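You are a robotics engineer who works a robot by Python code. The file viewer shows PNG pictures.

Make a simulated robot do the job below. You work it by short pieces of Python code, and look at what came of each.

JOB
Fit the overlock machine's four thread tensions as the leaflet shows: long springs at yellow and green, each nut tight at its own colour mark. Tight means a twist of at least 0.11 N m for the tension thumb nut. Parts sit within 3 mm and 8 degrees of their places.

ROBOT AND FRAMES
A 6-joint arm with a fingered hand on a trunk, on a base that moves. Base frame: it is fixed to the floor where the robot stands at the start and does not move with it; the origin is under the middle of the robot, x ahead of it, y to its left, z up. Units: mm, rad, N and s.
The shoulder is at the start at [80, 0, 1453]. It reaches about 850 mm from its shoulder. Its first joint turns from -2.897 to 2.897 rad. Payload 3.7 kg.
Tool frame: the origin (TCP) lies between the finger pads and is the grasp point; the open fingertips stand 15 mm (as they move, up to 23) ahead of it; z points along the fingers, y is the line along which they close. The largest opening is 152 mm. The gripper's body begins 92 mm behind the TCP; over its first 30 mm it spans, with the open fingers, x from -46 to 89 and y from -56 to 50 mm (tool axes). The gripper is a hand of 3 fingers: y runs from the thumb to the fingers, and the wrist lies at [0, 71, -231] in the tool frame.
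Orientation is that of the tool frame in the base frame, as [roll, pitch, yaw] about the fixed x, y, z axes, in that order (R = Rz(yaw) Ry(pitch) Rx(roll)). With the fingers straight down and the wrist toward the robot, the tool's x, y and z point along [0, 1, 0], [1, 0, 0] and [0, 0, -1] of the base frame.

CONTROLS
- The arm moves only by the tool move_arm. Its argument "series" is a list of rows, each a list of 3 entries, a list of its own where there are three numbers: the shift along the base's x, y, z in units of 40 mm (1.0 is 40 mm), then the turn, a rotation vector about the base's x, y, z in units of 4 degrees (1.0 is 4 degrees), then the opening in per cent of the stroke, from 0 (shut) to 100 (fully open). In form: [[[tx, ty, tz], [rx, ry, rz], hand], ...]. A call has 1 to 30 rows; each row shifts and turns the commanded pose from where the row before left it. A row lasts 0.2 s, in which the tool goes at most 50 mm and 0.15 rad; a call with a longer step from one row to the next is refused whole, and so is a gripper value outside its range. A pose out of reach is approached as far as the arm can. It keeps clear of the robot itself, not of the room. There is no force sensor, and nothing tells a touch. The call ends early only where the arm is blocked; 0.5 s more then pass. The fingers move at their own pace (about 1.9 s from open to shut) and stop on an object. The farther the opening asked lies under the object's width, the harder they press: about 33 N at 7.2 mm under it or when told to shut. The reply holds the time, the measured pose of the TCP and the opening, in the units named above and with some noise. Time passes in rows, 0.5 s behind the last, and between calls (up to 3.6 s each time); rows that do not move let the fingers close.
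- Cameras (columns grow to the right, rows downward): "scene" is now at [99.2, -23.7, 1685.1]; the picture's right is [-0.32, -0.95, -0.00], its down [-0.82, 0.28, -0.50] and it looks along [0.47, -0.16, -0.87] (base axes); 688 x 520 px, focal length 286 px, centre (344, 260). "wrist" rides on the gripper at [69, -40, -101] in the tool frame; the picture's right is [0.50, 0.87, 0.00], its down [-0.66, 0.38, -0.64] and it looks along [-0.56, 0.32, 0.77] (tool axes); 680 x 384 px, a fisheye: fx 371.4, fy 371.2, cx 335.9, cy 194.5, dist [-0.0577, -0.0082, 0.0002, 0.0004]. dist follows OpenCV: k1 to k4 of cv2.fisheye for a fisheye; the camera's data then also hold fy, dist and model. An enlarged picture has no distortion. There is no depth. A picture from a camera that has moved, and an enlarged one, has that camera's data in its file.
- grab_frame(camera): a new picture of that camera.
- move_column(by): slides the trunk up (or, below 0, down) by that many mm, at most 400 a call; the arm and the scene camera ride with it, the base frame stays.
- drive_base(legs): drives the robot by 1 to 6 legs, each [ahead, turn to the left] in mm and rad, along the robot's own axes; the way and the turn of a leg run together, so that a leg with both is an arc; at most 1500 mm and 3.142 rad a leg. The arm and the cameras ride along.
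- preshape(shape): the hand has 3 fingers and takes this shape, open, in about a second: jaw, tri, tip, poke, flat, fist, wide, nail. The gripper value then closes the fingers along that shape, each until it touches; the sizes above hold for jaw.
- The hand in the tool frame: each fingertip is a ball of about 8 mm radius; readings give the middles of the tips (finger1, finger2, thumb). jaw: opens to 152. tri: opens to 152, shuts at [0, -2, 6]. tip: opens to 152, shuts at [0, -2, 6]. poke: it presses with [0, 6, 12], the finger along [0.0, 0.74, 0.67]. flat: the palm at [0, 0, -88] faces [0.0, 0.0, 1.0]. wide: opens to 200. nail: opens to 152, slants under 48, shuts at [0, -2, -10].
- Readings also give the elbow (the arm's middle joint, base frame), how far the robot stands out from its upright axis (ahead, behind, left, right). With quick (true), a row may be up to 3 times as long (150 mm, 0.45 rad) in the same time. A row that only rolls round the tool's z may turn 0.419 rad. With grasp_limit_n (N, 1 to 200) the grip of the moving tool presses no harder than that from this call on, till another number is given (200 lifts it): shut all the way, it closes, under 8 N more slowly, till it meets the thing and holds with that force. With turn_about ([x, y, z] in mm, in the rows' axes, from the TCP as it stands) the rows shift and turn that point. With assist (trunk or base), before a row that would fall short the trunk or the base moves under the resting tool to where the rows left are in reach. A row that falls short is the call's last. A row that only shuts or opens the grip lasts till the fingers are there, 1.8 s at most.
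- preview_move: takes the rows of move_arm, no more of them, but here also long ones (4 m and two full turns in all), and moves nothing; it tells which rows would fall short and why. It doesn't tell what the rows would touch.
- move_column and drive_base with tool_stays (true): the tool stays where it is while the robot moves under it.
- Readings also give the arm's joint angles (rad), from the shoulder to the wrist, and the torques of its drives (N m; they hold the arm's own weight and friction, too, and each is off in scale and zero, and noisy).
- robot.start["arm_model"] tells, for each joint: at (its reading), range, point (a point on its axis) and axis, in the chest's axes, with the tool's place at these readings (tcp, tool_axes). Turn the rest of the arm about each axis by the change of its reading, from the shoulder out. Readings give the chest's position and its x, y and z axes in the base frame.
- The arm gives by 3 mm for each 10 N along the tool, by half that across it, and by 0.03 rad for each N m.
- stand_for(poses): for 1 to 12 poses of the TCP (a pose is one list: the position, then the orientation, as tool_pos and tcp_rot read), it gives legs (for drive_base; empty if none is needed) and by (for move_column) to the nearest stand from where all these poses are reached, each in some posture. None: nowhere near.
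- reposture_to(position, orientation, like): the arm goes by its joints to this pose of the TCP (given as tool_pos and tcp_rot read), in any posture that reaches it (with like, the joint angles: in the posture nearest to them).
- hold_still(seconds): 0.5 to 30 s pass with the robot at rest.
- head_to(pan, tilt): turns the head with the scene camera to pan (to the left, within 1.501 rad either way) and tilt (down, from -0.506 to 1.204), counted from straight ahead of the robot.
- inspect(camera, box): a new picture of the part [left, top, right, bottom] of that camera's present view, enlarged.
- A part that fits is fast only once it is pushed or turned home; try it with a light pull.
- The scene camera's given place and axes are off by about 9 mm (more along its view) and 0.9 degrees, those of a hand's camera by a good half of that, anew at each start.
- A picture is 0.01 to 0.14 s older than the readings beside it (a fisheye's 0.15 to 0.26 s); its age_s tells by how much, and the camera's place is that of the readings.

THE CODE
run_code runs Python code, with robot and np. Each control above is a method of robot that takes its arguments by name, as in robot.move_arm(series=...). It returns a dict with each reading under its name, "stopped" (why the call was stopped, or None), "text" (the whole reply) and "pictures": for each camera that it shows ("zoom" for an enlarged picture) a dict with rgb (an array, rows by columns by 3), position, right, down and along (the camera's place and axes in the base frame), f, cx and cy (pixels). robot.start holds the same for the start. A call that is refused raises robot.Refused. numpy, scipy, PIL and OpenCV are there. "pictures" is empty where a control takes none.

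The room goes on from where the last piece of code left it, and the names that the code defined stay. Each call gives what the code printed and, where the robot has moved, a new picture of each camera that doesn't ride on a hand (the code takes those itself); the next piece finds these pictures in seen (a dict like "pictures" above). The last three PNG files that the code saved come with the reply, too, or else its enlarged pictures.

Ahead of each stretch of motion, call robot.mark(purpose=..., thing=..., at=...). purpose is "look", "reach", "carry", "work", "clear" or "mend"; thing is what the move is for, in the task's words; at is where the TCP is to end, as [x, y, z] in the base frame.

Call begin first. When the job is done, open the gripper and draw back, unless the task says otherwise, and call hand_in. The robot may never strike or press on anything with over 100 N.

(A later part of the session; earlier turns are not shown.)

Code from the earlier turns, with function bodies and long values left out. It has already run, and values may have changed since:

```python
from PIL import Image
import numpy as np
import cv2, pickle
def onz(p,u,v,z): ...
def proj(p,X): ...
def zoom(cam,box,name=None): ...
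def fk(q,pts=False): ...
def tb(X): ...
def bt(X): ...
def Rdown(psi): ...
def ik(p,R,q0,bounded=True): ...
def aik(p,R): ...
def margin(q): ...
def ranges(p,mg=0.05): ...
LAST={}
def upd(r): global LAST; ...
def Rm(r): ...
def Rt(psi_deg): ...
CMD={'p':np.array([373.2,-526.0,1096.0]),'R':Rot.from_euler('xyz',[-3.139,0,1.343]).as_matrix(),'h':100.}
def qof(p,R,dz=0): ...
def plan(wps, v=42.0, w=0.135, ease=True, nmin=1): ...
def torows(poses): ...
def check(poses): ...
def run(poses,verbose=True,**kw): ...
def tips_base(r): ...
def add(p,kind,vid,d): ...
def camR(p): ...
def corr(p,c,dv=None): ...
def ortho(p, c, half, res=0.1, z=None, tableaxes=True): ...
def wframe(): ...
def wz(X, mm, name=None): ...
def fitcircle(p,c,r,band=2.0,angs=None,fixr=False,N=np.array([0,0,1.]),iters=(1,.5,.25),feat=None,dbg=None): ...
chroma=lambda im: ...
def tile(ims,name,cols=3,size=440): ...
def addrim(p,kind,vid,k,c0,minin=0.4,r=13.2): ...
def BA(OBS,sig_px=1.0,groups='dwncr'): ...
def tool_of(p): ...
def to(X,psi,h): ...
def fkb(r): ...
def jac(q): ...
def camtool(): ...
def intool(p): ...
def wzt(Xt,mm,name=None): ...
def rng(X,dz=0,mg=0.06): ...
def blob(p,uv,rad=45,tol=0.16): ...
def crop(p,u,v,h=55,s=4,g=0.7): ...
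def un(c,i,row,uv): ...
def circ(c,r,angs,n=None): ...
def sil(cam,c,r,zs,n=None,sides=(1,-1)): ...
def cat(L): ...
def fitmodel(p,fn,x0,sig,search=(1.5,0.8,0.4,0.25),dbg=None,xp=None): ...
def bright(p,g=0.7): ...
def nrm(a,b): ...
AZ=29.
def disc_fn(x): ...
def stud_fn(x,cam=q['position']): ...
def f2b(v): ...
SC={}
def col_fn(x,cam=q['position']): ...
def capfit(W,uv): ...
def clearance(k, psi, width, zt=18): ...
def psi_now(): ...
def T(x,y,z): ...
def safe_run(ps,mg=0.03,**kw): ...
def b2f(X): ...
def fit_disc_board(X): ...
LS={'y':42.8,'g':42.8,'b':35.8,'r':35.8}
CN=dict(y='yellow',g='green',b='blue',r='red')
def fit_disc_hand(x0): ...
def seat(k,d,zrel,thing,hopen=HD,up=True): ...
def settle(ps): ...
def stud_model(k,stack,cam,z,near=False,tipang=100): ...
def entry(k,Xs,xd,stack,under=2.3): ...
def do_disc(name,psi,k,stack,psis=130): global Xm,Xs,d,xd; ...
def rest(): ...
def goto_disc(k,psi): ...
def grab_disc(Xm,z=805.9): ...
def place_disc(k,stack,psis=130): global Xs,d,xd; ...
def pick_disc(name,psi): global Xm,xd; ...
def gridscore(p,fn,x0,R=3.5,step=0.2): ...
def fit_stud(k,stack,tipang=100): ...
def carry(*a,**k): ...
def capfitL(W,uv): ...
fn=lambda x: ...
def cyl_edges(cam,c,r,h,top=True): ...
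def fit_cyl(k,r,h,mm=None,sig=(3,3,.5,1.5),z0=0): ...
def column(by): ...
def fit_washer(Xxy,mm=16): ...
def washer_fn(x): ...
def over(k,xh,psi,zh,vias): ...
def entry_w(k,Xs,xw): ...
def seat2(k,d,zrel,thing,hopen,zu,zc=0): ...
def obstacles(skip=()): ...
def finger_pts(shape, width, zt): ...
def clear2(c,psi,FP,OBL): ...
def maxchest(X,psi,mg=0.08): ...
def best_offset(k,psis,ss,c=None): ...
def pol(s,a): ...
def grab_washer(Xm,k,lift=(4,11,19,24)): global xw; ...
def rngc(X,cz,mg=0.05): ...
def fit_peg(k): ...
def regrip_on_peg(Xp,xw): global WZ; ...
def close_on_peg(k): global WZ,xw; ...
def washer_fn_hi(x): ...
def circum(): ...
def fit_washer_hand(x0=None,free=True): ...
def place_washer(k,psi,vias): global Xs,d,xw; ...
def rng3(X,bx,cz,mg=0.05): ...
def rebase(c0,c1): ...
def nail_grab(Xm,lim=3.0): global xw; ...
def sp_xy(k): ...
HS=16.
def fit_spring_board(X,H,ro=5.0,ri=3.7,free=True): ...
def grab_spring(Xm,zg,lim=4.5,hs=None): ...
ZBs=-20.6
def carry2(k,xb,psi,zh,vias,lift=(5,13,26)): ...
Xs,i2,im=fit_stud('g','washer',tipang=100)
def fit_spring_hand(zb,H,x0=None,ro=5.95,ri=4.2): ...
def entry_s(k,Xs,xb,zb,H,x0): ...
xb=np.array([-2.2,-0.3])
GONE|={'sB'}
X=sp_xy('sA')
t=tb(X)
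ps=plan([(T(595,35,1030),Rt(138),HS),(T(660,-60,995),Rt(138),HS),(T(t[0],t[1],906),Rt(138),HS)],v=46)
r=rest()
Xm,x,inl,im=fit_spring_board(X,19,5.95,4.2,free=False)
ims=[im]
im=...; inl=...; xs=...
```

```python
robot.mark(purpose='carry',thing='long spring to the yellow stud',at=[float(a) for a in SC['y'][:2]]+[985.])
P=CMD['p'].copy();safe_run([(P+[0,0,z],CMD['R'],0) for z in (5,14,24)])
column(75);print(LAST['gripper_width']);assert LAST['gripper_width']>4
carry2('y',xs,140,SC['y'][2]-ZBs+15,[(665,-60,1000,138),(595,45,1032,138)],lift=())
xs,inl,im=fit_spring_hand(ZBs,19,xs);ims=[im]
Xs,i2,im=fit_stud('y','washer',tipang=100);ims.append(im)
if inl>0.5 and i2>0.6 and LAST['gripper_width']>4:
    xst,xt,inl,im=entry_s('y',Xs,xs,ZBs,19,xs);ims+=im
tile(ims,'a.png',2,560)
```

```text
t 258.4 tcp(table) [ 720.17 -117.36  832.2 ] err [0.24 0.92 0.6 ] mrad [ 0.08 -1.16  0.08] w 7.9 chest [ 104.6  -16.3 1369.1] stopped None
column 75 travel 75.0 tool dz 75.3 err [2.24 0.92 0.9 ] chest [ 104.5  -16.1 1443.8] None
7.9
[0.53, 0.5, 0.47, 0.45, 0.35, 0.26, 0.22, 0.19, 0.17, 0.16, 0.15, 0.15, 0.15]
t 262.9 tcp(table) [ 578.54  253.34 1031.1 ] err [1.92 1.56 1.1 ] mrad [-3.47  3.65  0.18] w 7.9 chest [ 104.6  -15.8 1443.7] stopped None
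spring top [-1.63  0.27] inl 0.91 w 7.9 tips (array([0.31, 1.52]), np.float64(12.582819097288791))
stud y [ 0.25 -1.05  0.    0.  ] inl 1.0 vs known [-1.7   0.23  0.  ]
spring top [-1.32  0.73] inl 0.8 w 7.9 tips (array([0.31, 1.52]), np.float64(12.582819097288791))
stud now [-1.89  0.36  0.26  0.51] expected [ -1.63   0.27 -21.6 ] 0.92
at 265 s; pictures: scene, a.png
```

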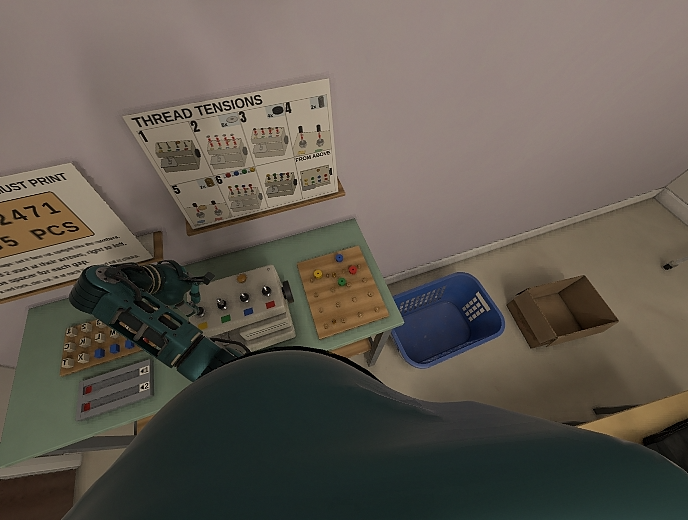

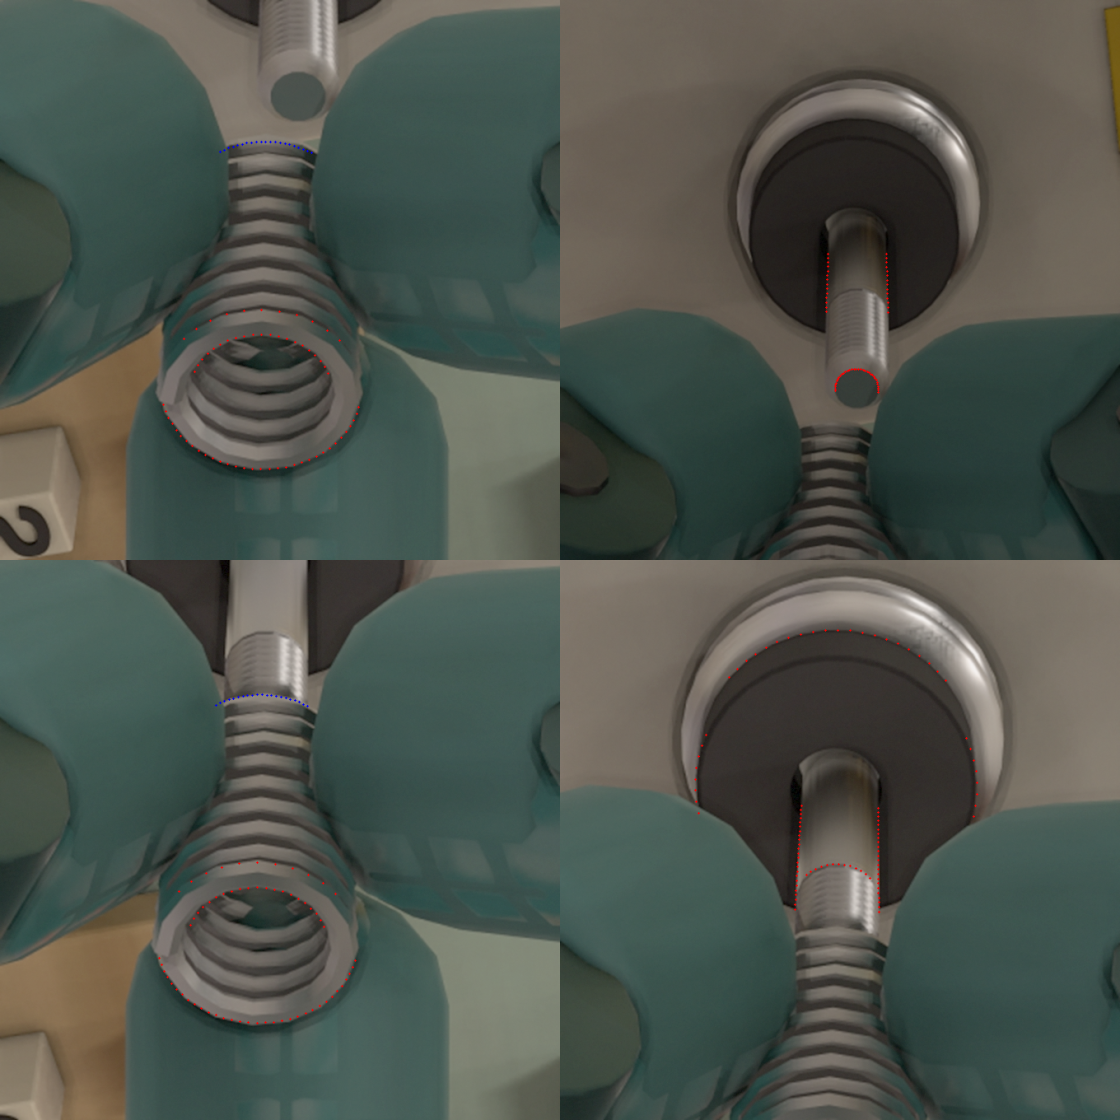

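```python
ims=seat2('y',xst-xt,985.2,'long spring',HS,SC['y'][2]+33,zc=12)
GONE|={'sA'};SC['y'][:2]=(CMD['p']+f2b([xt[0],xt[1],0]))[:2]
X=sp_xy('bB');t=tb(X);HB=13.8
robot.mark(purpose='reach',thing='short spring',at=[float(X[0]),float(X[1]),807.])
ps=plan([(T(572,45,1029),Rt(136),HB),(T(550,-38,1012),Rt(131),HB),(T(t[0]+4,t[1]+8,890),Rt(122),HB),(T(t[0],t[1],838),Rt(122),HB)],v=46);ps=[(p,R,HB) for p,R,_ in ps]+[(T(t[0],t[1],z),Rt(122),HB) for z in (828,826)];print(check(ps));safe_run(ps)
r=rest();print(r['fingertips'],r['gripper_width'])
Xm,x,inl,im=fit_spring_board(X,12.5,5.95,4.0);ims+=[im,bright(zoom('wrist',[170,30,500,330]))]
tile(ims,'a.png',2,560)
```

```text
t 266.2 tcp(table) [576.39 254.17 985.4 ] err [2.08 2.29 0.2 ] mrad [-2.27  2.05 -1.82] w 8.0 chest [ 105.5  -15.3 1444.9] stopped None
t 268.5 tcp(table) [ 576.22  252.69 1028.3 ] err [1.58 0.89 0.9 ] mrad [-1.11  4.16 -2.82] w 22.5 chest [ 105.5  -15.7 1444.9] stopped None
[0.15, 0.15, 0.16, 0.18, 0.21, 0.25, 0.3, 0.4, 0.52, 0.64, 0.79, 0.85, 0.87, 0.87]
t 271.6 tcp(table) [496.13 -89.98 827.4 ] err [1.77 1.22 1.4 ] mrad [ 0.88 -0.76 -2.66] w 19.7 chest [ 105.3  -15.9 1443.9] stopped None
[[16.4, 9.5, 5.9], [-16.6, 9.8, 5.8], [-0.4, -17.4, 7.0]] 19.7
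spring [ 0.85 -1.19 12.01  6.01  4.14] expected [  0.  -0. -39.] 0.81
at 272 s; pictures: scene, a.png
```

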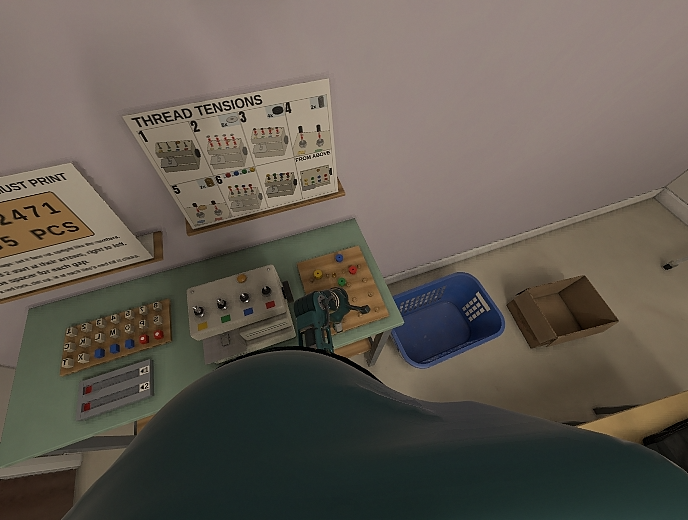

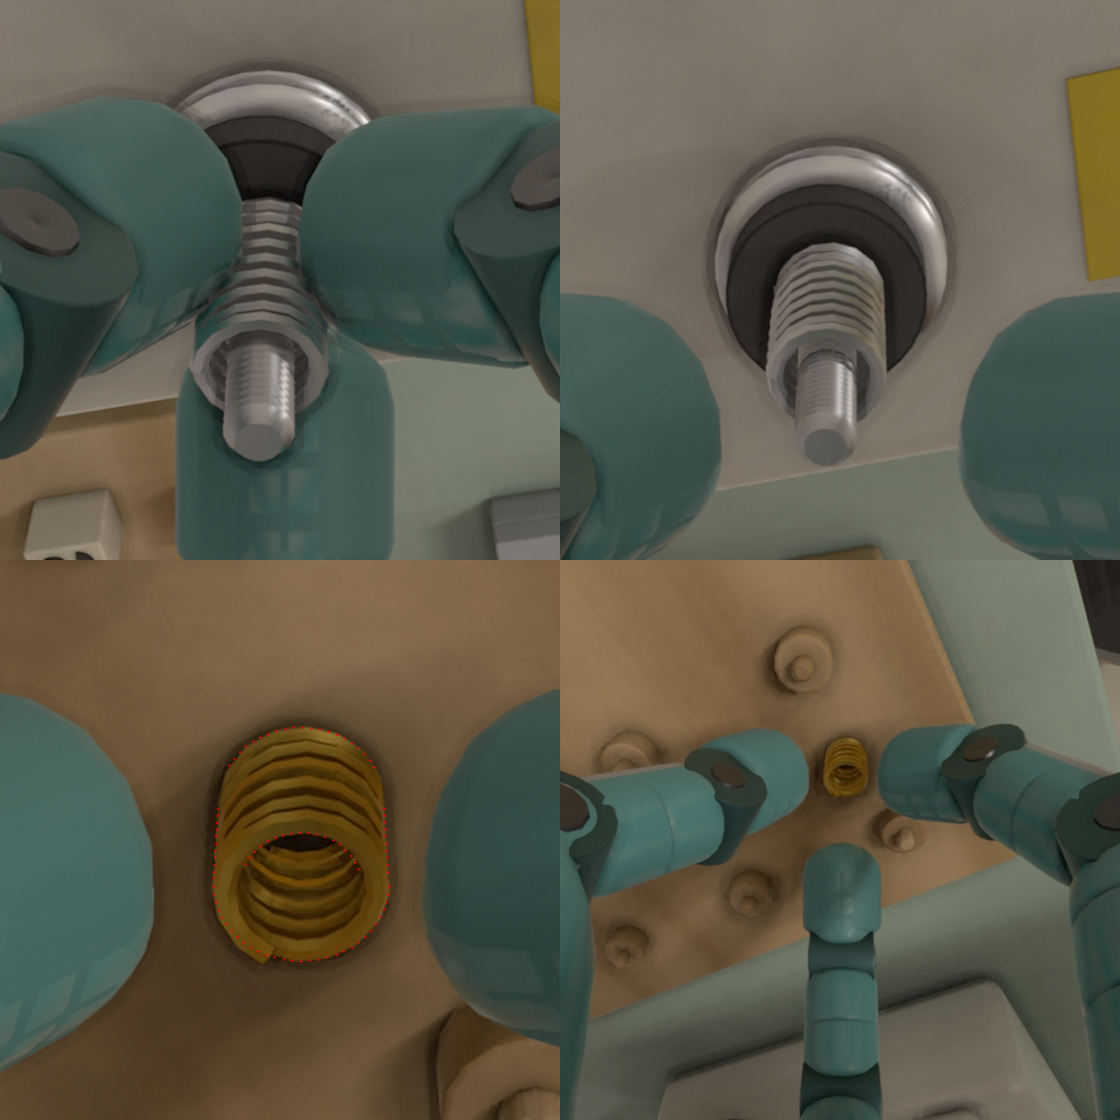

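```python
ZBs=-19.2
def short_spring(Xm,k,col=0,vias=None,psi=134):
    global xs,Xs,xst,xt
    ims=[]
    try:
        grab_spring(Xm,806.1);xs,inl,im=fit_spring_hand(ZBs,12,ri=4.1);ims.append(im)
        assert inl>0.45 and 4<LAST['gripper_width']<12 and np.linalg.norm(xs)<2.6
        robot.mark(purpose='carry',thing='short spring to the %s stud'%CN[k],at=[float(a) for a in SC[k][:2]]+[985.])
        P=CMD['p'].copy();safe_run([(P+[0,0,z],CMD['R'],0) for z in (5,13,22,25)],mg=0);xs,inl,im=fit_spring_hand(ZBs,12,xs,ri=4.1);ims.append(im)
        assert inl>0.45 and 4<LAST['gripper_width']<12
        if col: column(col);assert LAST['gripper_width']>4
        carry2(k,xs,psi,SC[k][2]-ZBs+15,vias,lift=())
        xs,inl,im=fit_spring_hand(ZBs,12,xs,ri=4.1);ims.append(im);Xs,i2,im=fit_stud(k,'washer',tipang=100);ims.append(im)
        assert inl>0.45 and i2>0.6 and LAST['gripper_width']>4
        xst,xt,inl,im=entry_s(k,Xs,xs,ZBs,12,xs);ims+=im
    finally: tile(ims,'a.png',3,460)
short_spring(Xm,'r',vias=[(510,-75,920,126),(555,-40,1008,131),(580,30,1024,134)])
```

```text
t 274.0 tcp(table) [495.32 -88.74 808.7 ] err [2.58 2.33 2.6 ] mrad [ 4.06 -3.9  -0.66] w 6.9 chest [ 105.4  -15.5 1443.9] stopped None
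[[11.5, 6.2, 6.4], [-12.0, 7.3, 7.4], [-0.7, -10.2, 6.0]] (array([-0.46, -2.36]), np.float64(12.558427267467046))
spring top [ 1.01 -2.95] inl 0.34 w 6.9 tips (array([-0.46, -2.36]), np.float64(12.558427267467046))
Traceback (most recent call last):
  File "code98", line 18, in <module>
    short_spring(Xm,'r',vias=[(510,-75,920,126),(555,-40,1008,131),(580,30,1024,134)])
    ~~~~~~~~~~~~^^^^^^^^^^^^^^^^^^^^^^^^^^^^^^^^^^^^^^^^^^^^^^^^^^^^^^^^^^^^^^^^^^^^^^
  File "code98", line 8, in short_spring
    assert inl>0.45 and 4<LAST['gripper_width']<12 and np.linalg.norm(xs)<2.6
           ^^^^^^^^^^^^^^^^^^^^^^^^^^^^^^^^^^^^^^^^^^^^^^^^^^^^^^^^^^^^^^^^^^
AssertionError
at 274 s; pictures: scene, a.png
```

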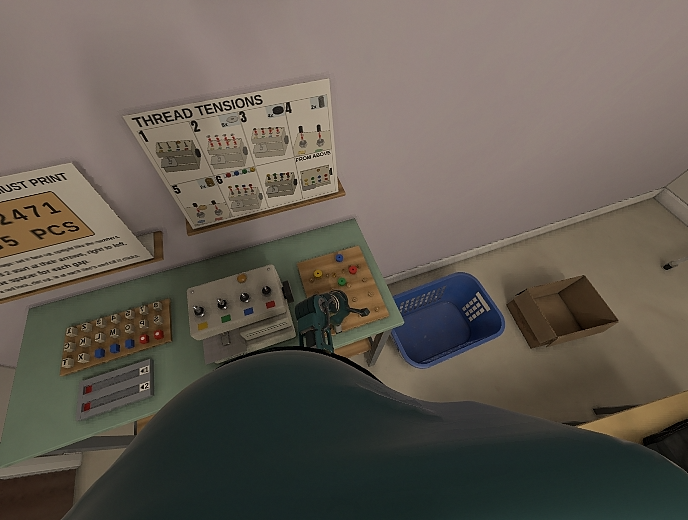

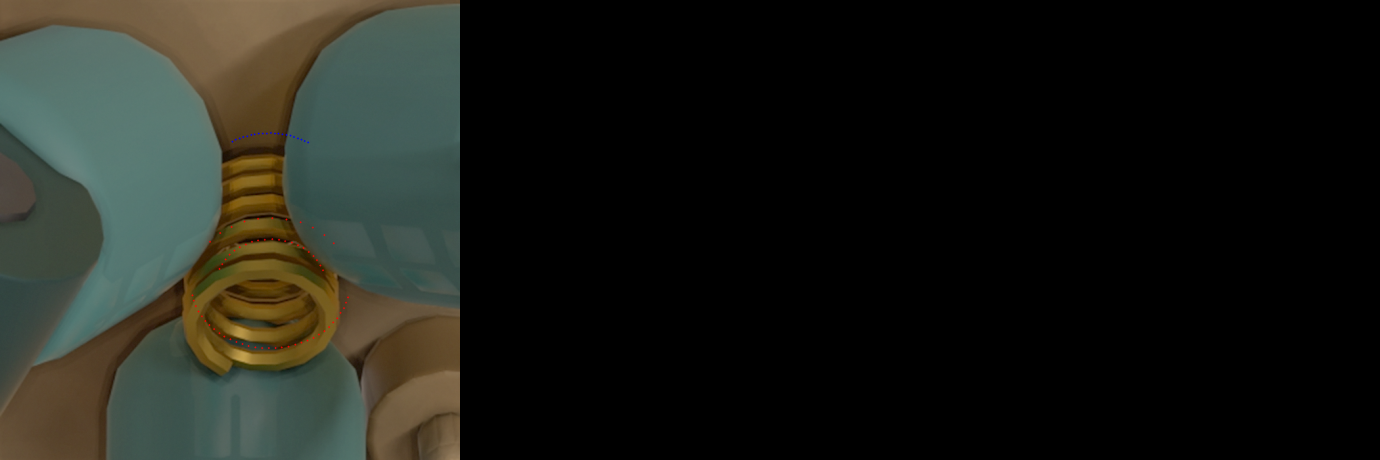

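```python
def sp0(): return circum()[0]+[-0.7,-0.9]
xs,inl,im=fit_spring_hand(ZBs,12,sp0(),ri=4.1);ims=[im]
robot.mark(purpose='carry',thing='short spring to the red stud',at=[float(a) for a in SC['r'][:2]]+[985.])
P=CMD['p'].copy();safe_run([(P+[0,0,z],CMD['R'],0) for z in (4,11,19,24,25)],mg=0);xs,inl,im=fit_spring_hand(ZBs,12,sp0(),ri=4.1);ims.append(im);print(LAST['fingertips'])
tile(ims,'a.png',2,680)
```

```text
spring top [ 1.01 -2.95] inl 0.4 w 6.9 tips (array([-0.46, -2.36]), np.float64(12.558427267467046))
t 275.3 tcp(table) [494.71 -90.94 832.2 ] err [1.48 0.33 1.1 ] mrad [ 0.08 -2.08 -3.66] w 4.7 chest [ 105.3  -15.8 1443.9] stopped None
spring top [-2.52 -3.88] inl 0.48 w 4.7 tips (array([-0.46, -2.36]), np.float64(12.558427267467046))
[[11.5, 6.2, 6.4], [-12.0, 7.3, 7.4], [-0.7, -10.2, 6.0]]
at 275 s; pictures: scene, a.png
```

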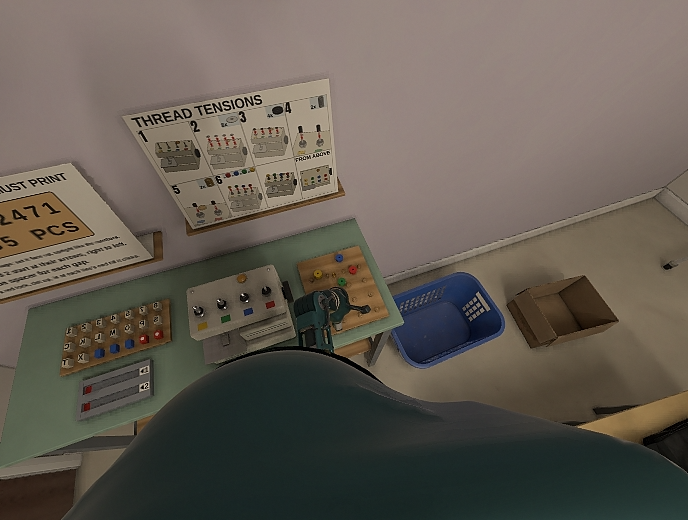

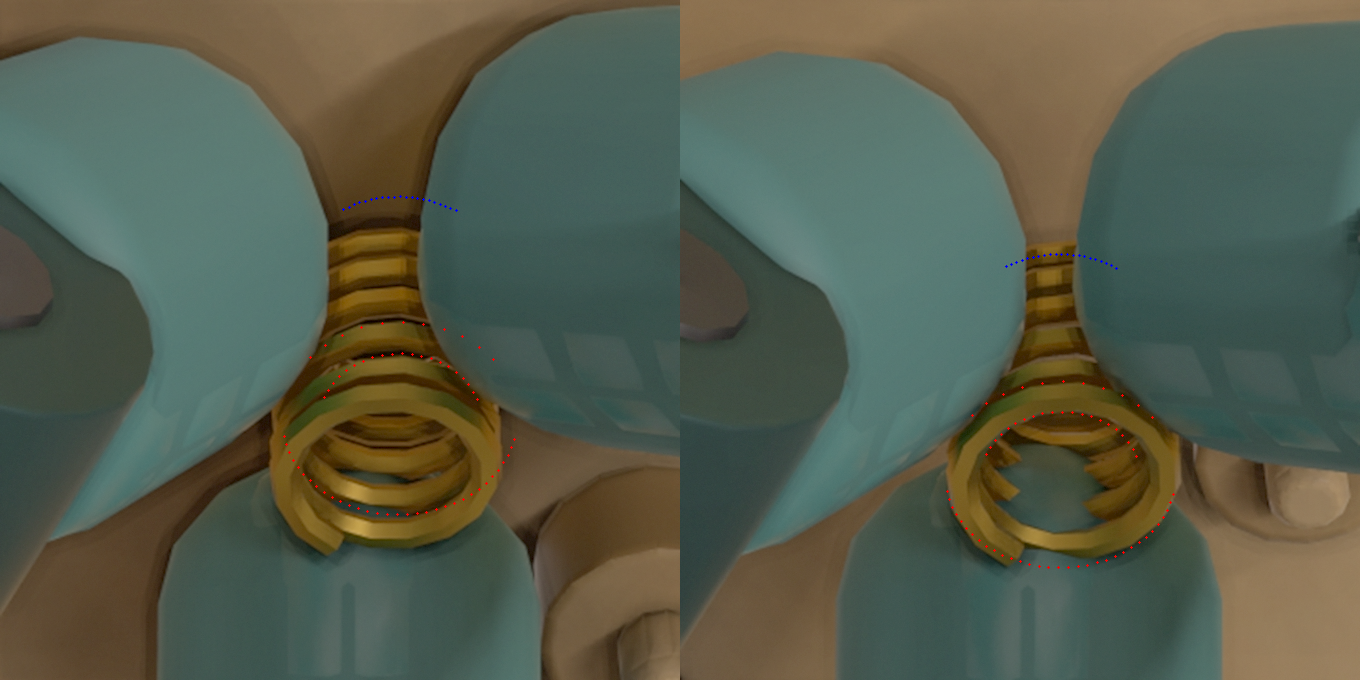

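```python
def fit_spring_hand(zb,H,x0=None,ro=5.95,ri=4.2):
    wframe();p=wzt([0,0,-(zb+H/2)],14);q=intool(p);im=bright(p,.6)
    def ft(x):
        t=np.array([x[0],x[1],zb+H]);return cat([circ(t-[0,0,.5],ro-.1,AZ+np.arange(88,273,4)),circ(t,ri+.2,AZ+np.arange(-70,71,14)),circ(np.array([x[0],x[1],zb]),ro,AZ+np.arange(-10,11,2))])
    x0=np.array([-.3,-.3] if x0 is None else x0[:2],float)
    x,inl=fitmodel(q,ft,gridscore(q,ft,x0,R=1.4),[3,3],search=(.6,.35),dbg=im)
    print('spring top',x,'inl',round(inl,2),'w',LAST['gripper_width'],'tips',circum());return x,inl,im
xs=np.array([-1.95,-3.55])
carry2('r',xs,134,SC['r'][2]-ZBs+15,[(510,-75,920,126),(555,-40,1008,131),(580,30,1024,134)],lift=())
xs,inl,im=fit_spring_hand(ZBs,12,xs,ri=4.1);ims=[im];Xs,i2,im=fit_stud('r','washer',tipang=100);ims.append(im);tile(ims,'a.png',2,680)
```

```text
[0.75, 0.61, 0.48, 0.37, 0.29, 0.25, 0.23, 0.22, 0.22]
t 277.6 tcp(table) [ 584.38   71.03 1023.2 ] err [1.35 1.44 1.6 ] mrad [-3.07  6.32  0.9 ] w 4.9 chest [ 105.6  -15.6 1443.9] stopped None
spring top [-3.44 -4.05] inl 0.46 w 4.9 tips (array([-1.76, -3.53]), np.float64(12.236178247950251))
stud r [ 1.05 -2.14  0.    0.  ] inl 0.4 vs known [-1.86 -2.75  0.  ]
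at 278 s; pictures: scene, a.png
```

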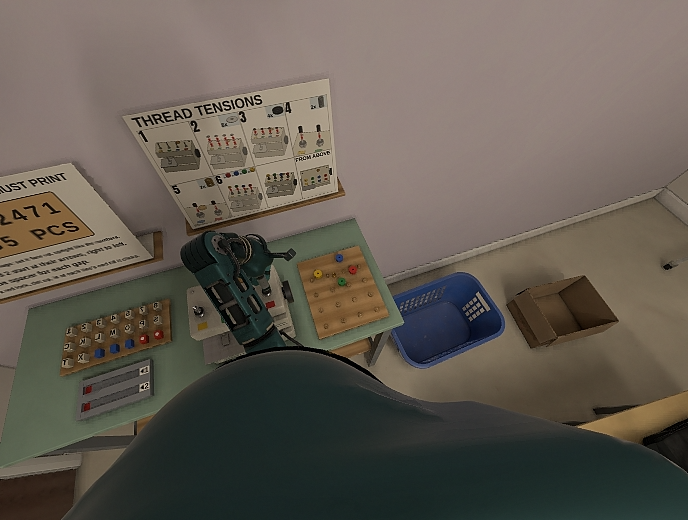

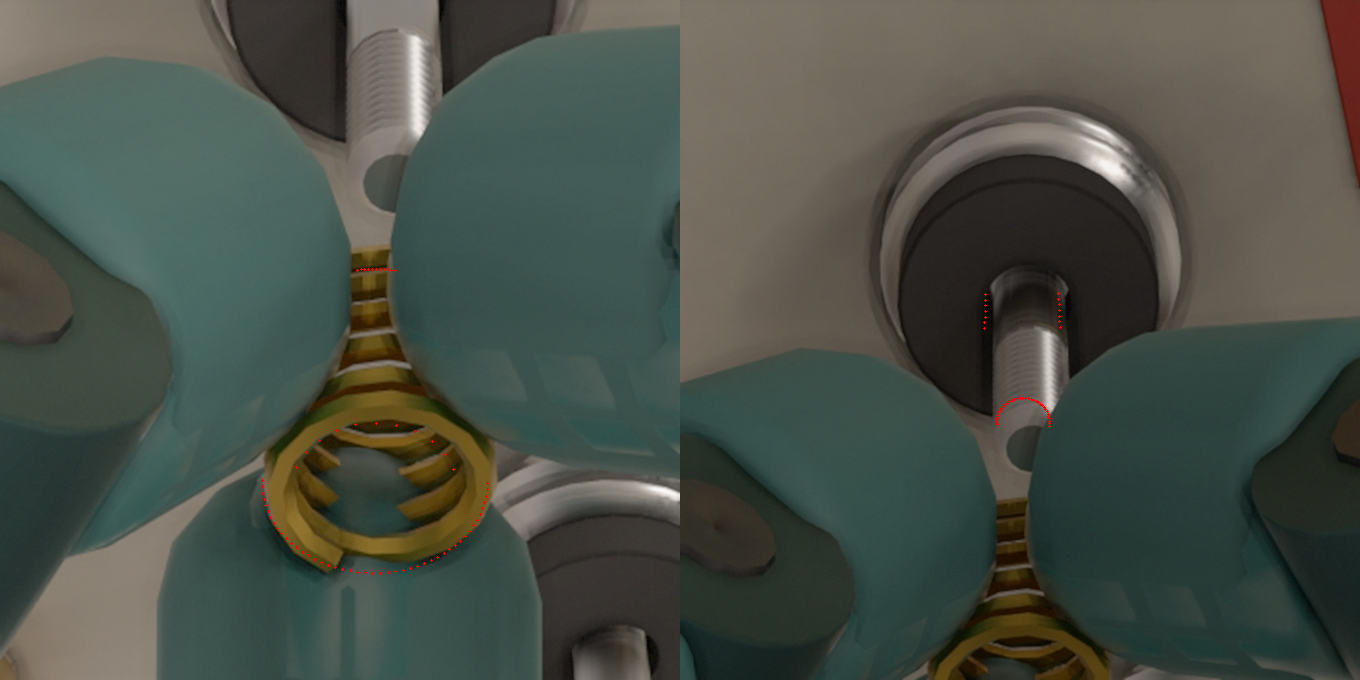

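```python
p=wzt([0,0,-(ZBs+6)],14);q=intool(p);zt=b2f(SC['r'])[2]
top=onz(q,380.5,483,ZBs+11.7);e=onz(q,376,245,ZBs);bot=e[:2]-5.95*np.array([np.cos(np.radians(AZ)),np.sin(np.radians(AZ))]);tip=onz(q,397,183,zt)
print('top',top,'bottom',bot,'tip',tip)
im=bright(p,.6)
for P_ in (circ(top,5.9,np.arange(0,360,8))[0],circ(tip,1.95,np.arange(0,360,15))[0],circ(np.r_[bot,ZBs],5.95,AZ+np.arange(-20,21,4))[0]):
    for u in proj(q,P_):cv2.circle(im,(int(u[0]),int(u[1])),1,(255,0,0),-1)
Image.fromarray(im).save('a.png')
```

```text
top [-3.05 -4.2  -7.5 ] bottom [-2.17 -3.31] tip [ -0.55  -3.97 -34.2 ]
at 278 s; pictures: a.png
```

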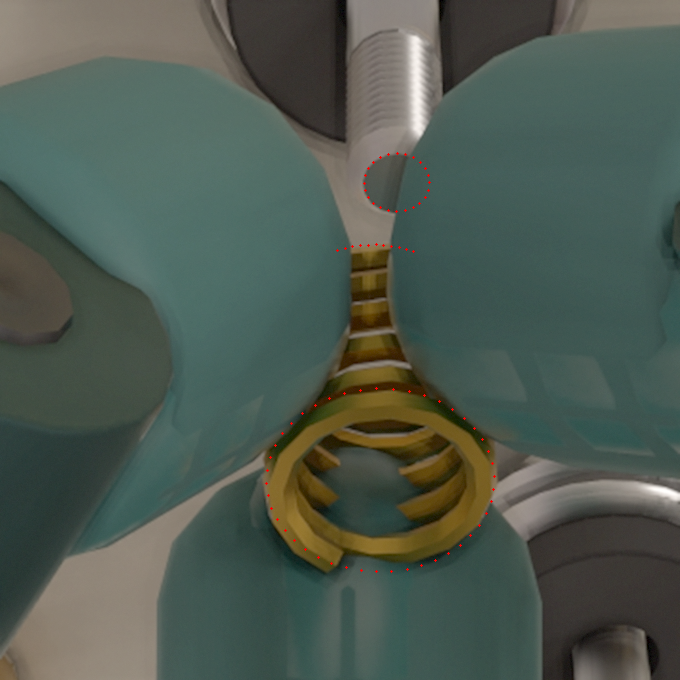

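```python
Xs=CMD['p']+f2b(tip);xb=np.array([-2.35,-3.55])
xst,xt,inl,ims=entry_s('r',Xs,xb,ZBs,12,[-2.8,-4.0]);tile(ims,'a.png',2,680)
```

```text
spring top [-3.49 -4.11] inl 0.49 w 4.9 tips (array([-1.76, -3.53]), np.float64(12.236178247950251))
stud now [-2.92 -3.23  0.39  0.3 ] expected [ -2.35  -3.55 -20.2 ] 0.63
at 279 s; pictures: scene, a.png
```

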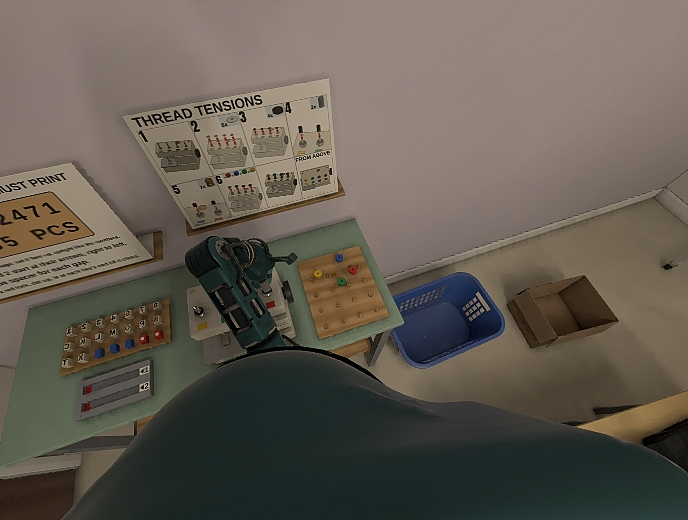

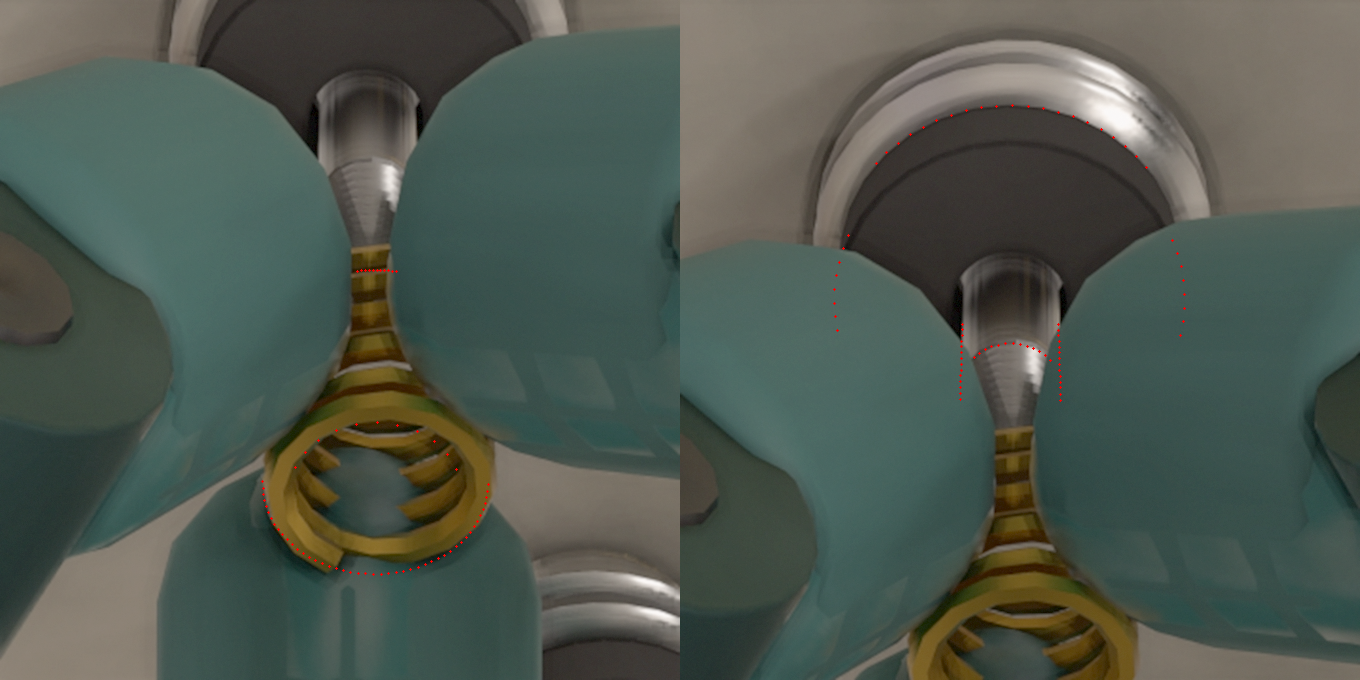

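```python
ims=seat2('r',np.array([-0.4,0.45]),984.3,'short spring',HS,SC['r'][2]+33,zc=12)
GONE|={'bB'};SC['r'][:2]=(CMD['p']+f2b([-2.5,-3.7,0]))[:2]
tile(ims,'a.png',2,560)
c=tb(sp_xy('bA'))[:2];OBL=obstacles(['bA']);FP=finger_pts('jaw',22,18.8)
print([(p,float(round(clear2(c,p,FP,OBL)[0],1)),clear2(c,p,FP,OBL)[1],maxchest((*c,806),p)) for p in range(56,86,4)])
```

```text
t 280.5 tcp(table) [585.07  68.52 985.1 ] err [ 2.64 -0.42  0.8 ] mrad [-0.33  5.62  0.89] w 4.9 chest [ 105.4  -15.7 1443.9] stopped None
t 283.0 tcp(table) [ 582.56   69.57 1021.7 ] err [0.44 1.18 1.3 ] mrad [-2.05  4.6   0.9 ] w 23.1 chest [ 105.4  -15.7 1443.9] stopped None
[(56, -2.4, 'ng', 1340), (60, -0.1, 'ng', 1340), (64, 2.1, 'ng', 1350), (68, 3.5, 'p11', 1360), (72, 3.6, 'p12', 1370), (76, 1.2, 'p12', 1370), (80, 0.1, 'p12', 1380), (84, 0.1, 'p12', 1390)]
at 283 s; pictures: scene, a.png
```

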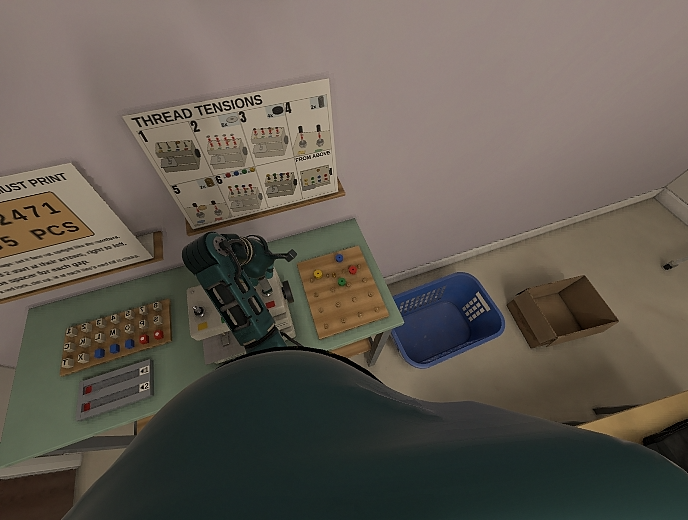

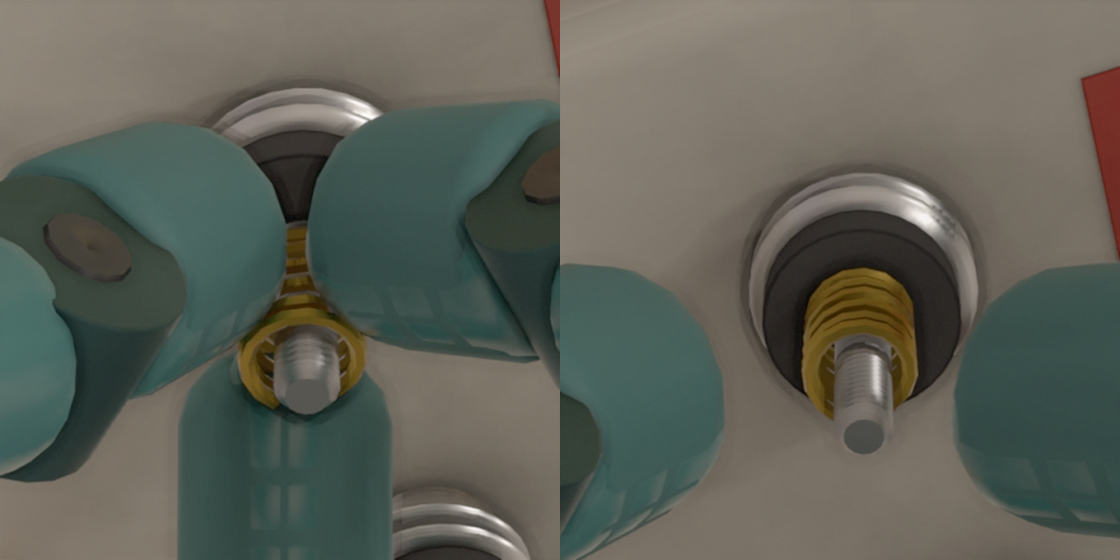

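```python
X=sp_xy('bA');t=tb(X)
robot.mark(purpose='reach',thing='short spring',at=[float(X[0]),float(X[1]),807.])
ps=plan([(T(600,-35,1012),Rt(116),HS),(T(640,-115,960),Rt(88),HS),(T(t[0],t[1],917),Rt(70),HS)],v=46);print(check(ps));safe_run(ps)
column(-90);r=rest();print(r['fingertips'],r['gripper_width'])
Xm,x,inl,im=fit_spring_board(X,12,5.98,4.1,free=False);tile([im,bright(zoom('wrist',[170,30,500,330]))],'a.png',2,680)
```

```text
[0.22, 0.23, 0.24, 0.26, 0.27, 0.29, 0.31, 0.32, 0.35, 0.37]
t 285.5 tcp(table) [ 656.83 -139.37  918.2 ] err [1.47 0.61 1.2 ] mrad [ 5.47  3.58 -5.28] w 23.2 chest [ 105.3  -15.8 1443.9] stopped None
column -90 travel -90.0 tool dz -90.0 err [3.17 1.31 1.2 ] chest [ 104.1  -15.  1353.4] None
[[16.6, 10.5, 6.4], [-18.6, 10.2, 6.2], [0.0, -20.4, 5.3]] 23.2
spring [ 0.47 -0.55 12.43  5.98  4.36] expected [  0.   0. -40.] 0.71
at 288 s; pictures: scene, a.png
```

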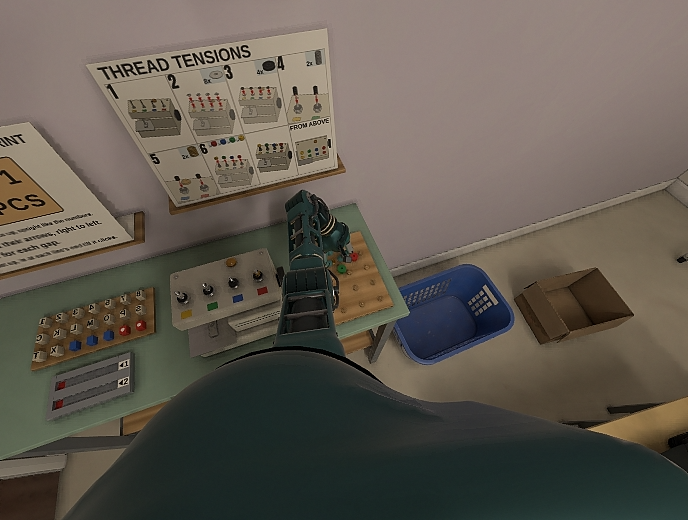

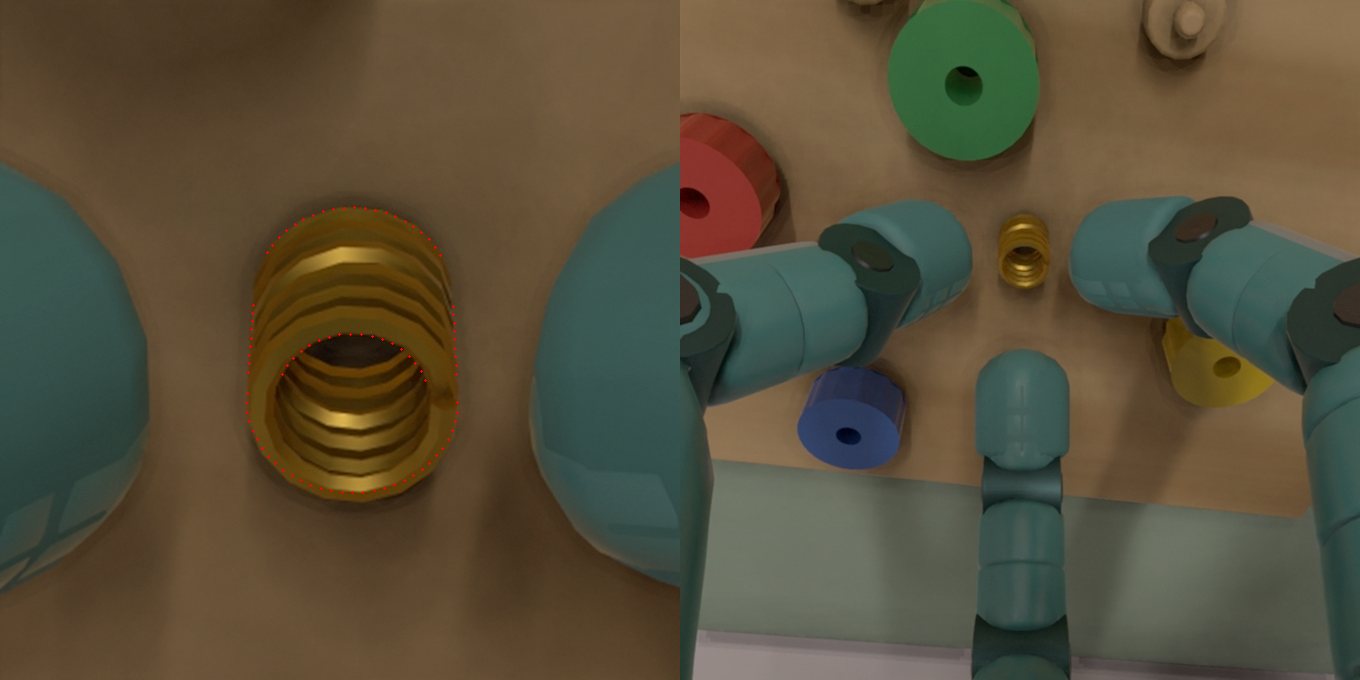

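```python
ZBs=-19.8
ims=[grab_spring(Xm,806.8)];r=rest();print(r['fingertips'],r['gripper_width']);assert 3<r['gripper_width']<11
robot.mark(purpose='carry',thing='short spring to the blue stud',at=[float(a) for a in SC['b'][:2]]+[985.])
P=CMD['p'].copy();safe_run([(P+[0,0,z],CMD['R'],0) for z in (4,11,19,24,25)],mg=0);xs,inl,im=fit_spring_hand(ZBs,12.4,sp0(),ri=4.1);ims.append(im)
tile(ims,'a.png',2,680)
```

```text
t 289.8 tcp(table) [ 656.58 -139.63  808.2 ] err [ 1.78 -0.05  1.4 ] mrad [ 1.7   3.67 -3.28] w 6.5 chest [ 103.8  -15.  1353.4] stopped None
[[10.1, 6.3, 6.8], [-11.1, 5.9, 6.6], [0.1, -12.7, 7.2]] (array([-0.38,  0.32]), np.float64(12.39290891561062))
[[9.6, 5.7, 5.9], [-11.1, 5.9, 6.6], [0.1, -12.7, 7.2]] 7.2
t 291.5 tcp(table) [ 657.24 -139.37  831.9 ] err [2.48 0.05 0.1 ] mrad [ 3.81  1.08 -2.28] w 7.2 chest [ 104.2  -15.  1353.5] stopped None
spring top [-1.93 -1.43] inl 0.65 w 7.2 tips (array([-0.81,  0.9 ]), np.float64(12.328867574654703))
at 292 s; pictures: scene, a.png
```

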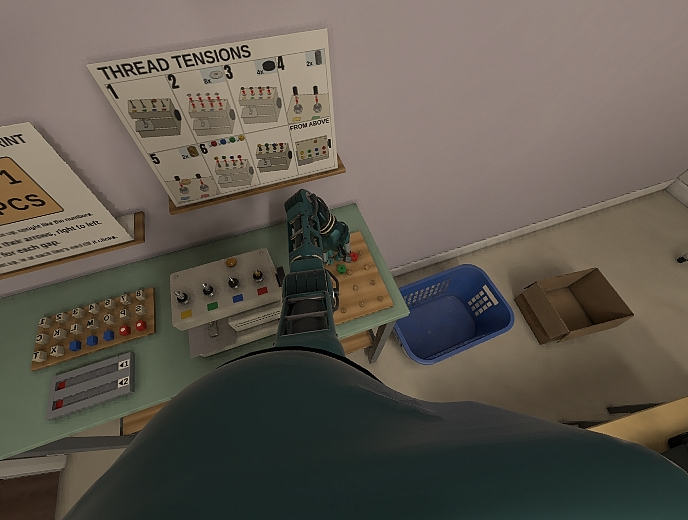

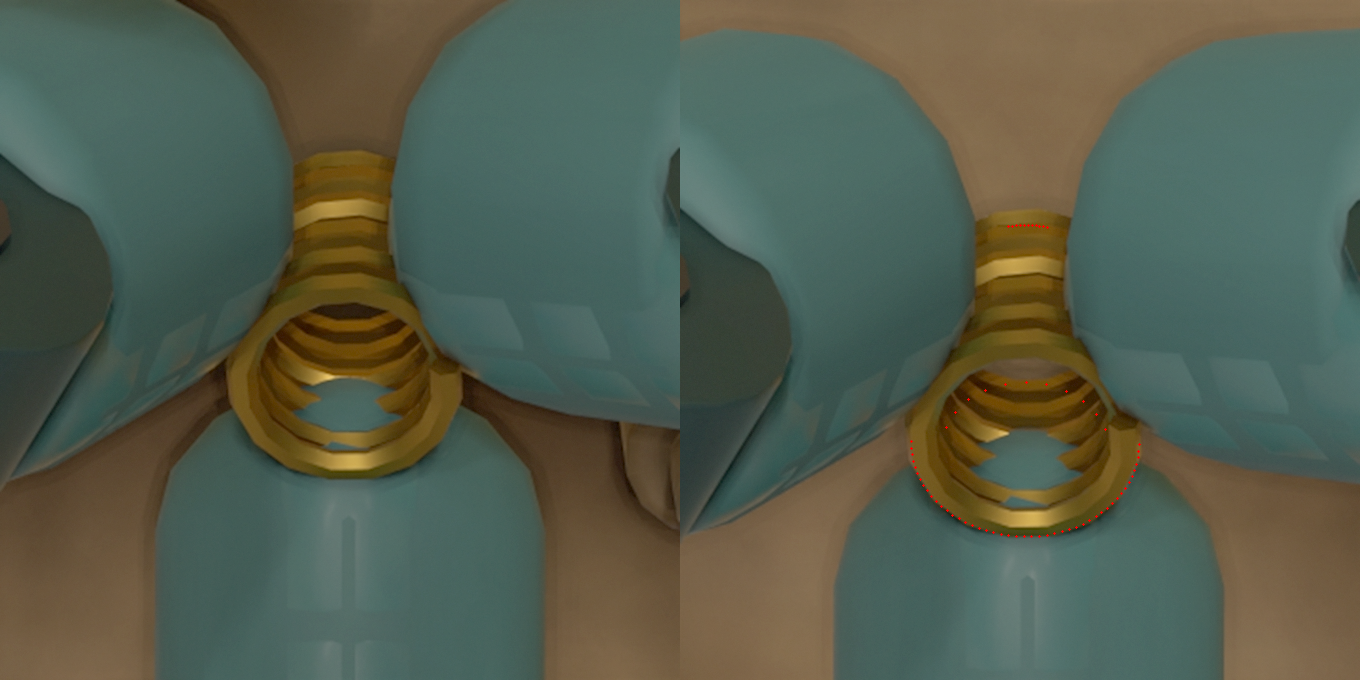

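```python
column(92);print(LAST['gripper_width']);assert LAST['gripper_width']>3.5
xb=np.array([-1.2,-1.0]);SC['b'][:2]+=[-1.0,-0.3]
carry2('b',xb,136,SC['b'][2]-ZBs+16,[(640,-112,965,90),(600,-35,1015,118),(583,45,1025,134)],lift=())
xs,inl,im=fit_spring_hand(ZBs,12.4,[-1.7,-1.2],ri=4.1);ims=[im];Xs,i2,im=fit_stud('b','washer',tipang=100);ims.append(im);tile(ims,'a.png',2,680)
```

```text
column 92 travel 92.0 tool dz 93.0 err [0.98 1.05 1.1 ] chest [ 105.   -15.7 1445.9] None
6.7
[0.33, 0.31, 0.31, 0.29, 0.28, 0.26, 0.25, 0.24, 0.23, 0.2, 0.19, 0.18, 0.18]
t 296.3 tcp(table) [ 580.23  133.13 1024.6 ] err [1.09 1.   1.4 ] mrad [-3.19  3.89 -6.01] w 6.7 chest [ 105.   -15.4 1445.9] stopped None
spring top [-2.59 -1.4 ] inl 0.71 w 6.5 tips (array([-0.81,  0.16]), np.float64(11.942781700403852))
stud b [-0.99  0.28  0.    0.  ] inl 1.0 vs known [ 0.52 -1.19  0.  ]
at 297 s; pictures: scene, a.png
```

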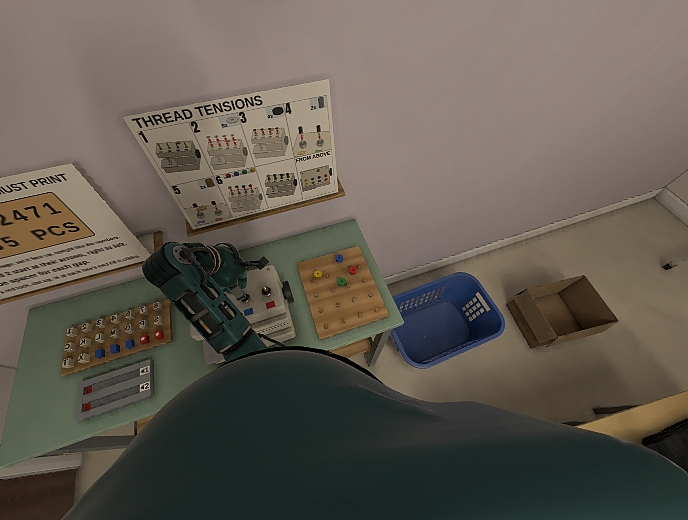

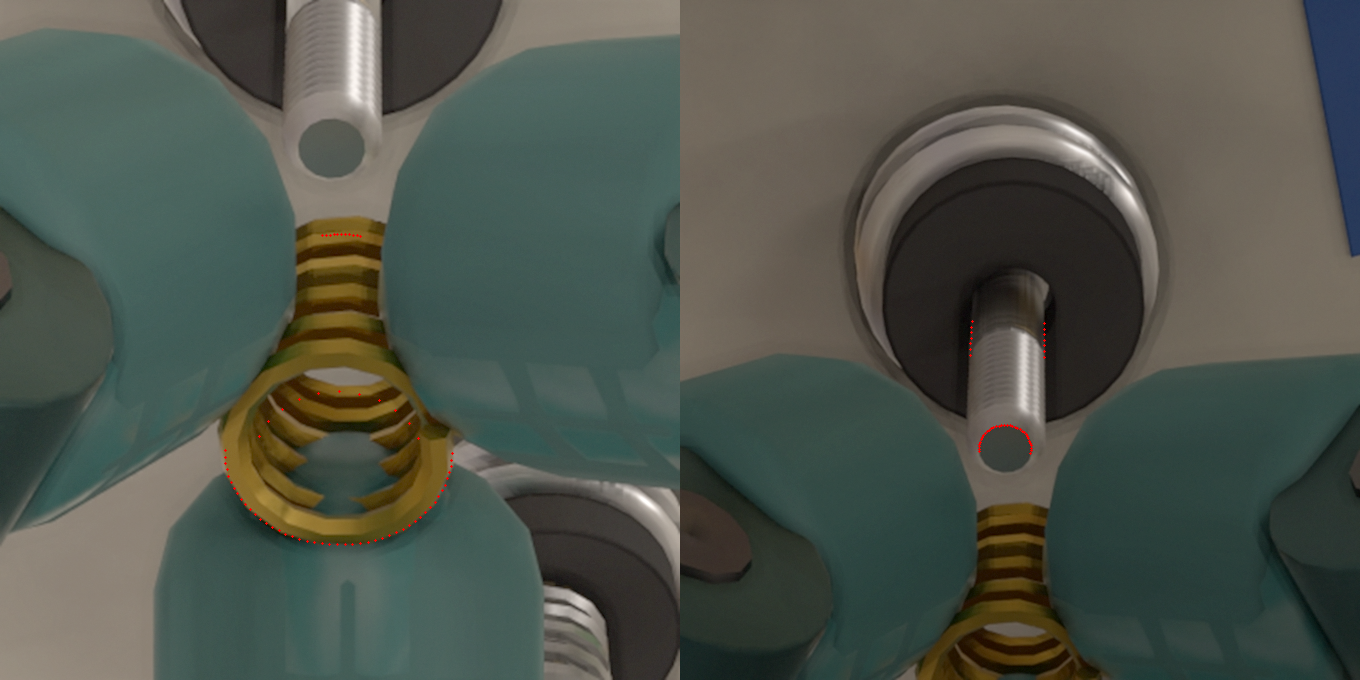

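```python
xb=xs+[0.85,0.47]
xst,xt,inl,ims=entry_s('b',Xs,xb,ZBs,12.4,xs);d=xst-(xt+[0.85,0.47]);print(d)
if inl>0.5 and np.linalg.norm(d)<1.3 and LAST['gripper_width']>3.5:
    ims+=seat2('b',d,984.6,'short spring',HS,SC['b'][2]+35,zc=12);GONE|={'bA'};SC['b'][:2]=(CMD['p']+f2b([xb[0],xb[1],0]))[:2]
tile(ims,'a.png',2,560)
```

```text
spring top [-2.43 -1.46] inl 0.7 w 7.2 tips (array([-0.81,  0.16]), np.float64(11.942781700403852))
stud now [-1.58 -1.62  0.65 -0.12] expected [ -1.74  -0.93 -20.8 ] 0.74
[ 0.   -0.63]
t 299.8 tcp(table) [581.05 130.96 984.8 ] err [ 1.71 -0.4   0.2 ] mrad [-1.35  5.07 -6.01] w 6.3 chest [ 104.9  -15.5 1445.9] stopped None
t 302.3 tcp(table) [ 580.36  132.13 1023.1 ] err [1.31 0.9  0.7 ] mrad [-0.27  3.39 -6.01] w 24.2 chest [ 104.9  -15.5 1445.9] stopped None
at 302 s; pictures: scene, a.png
```

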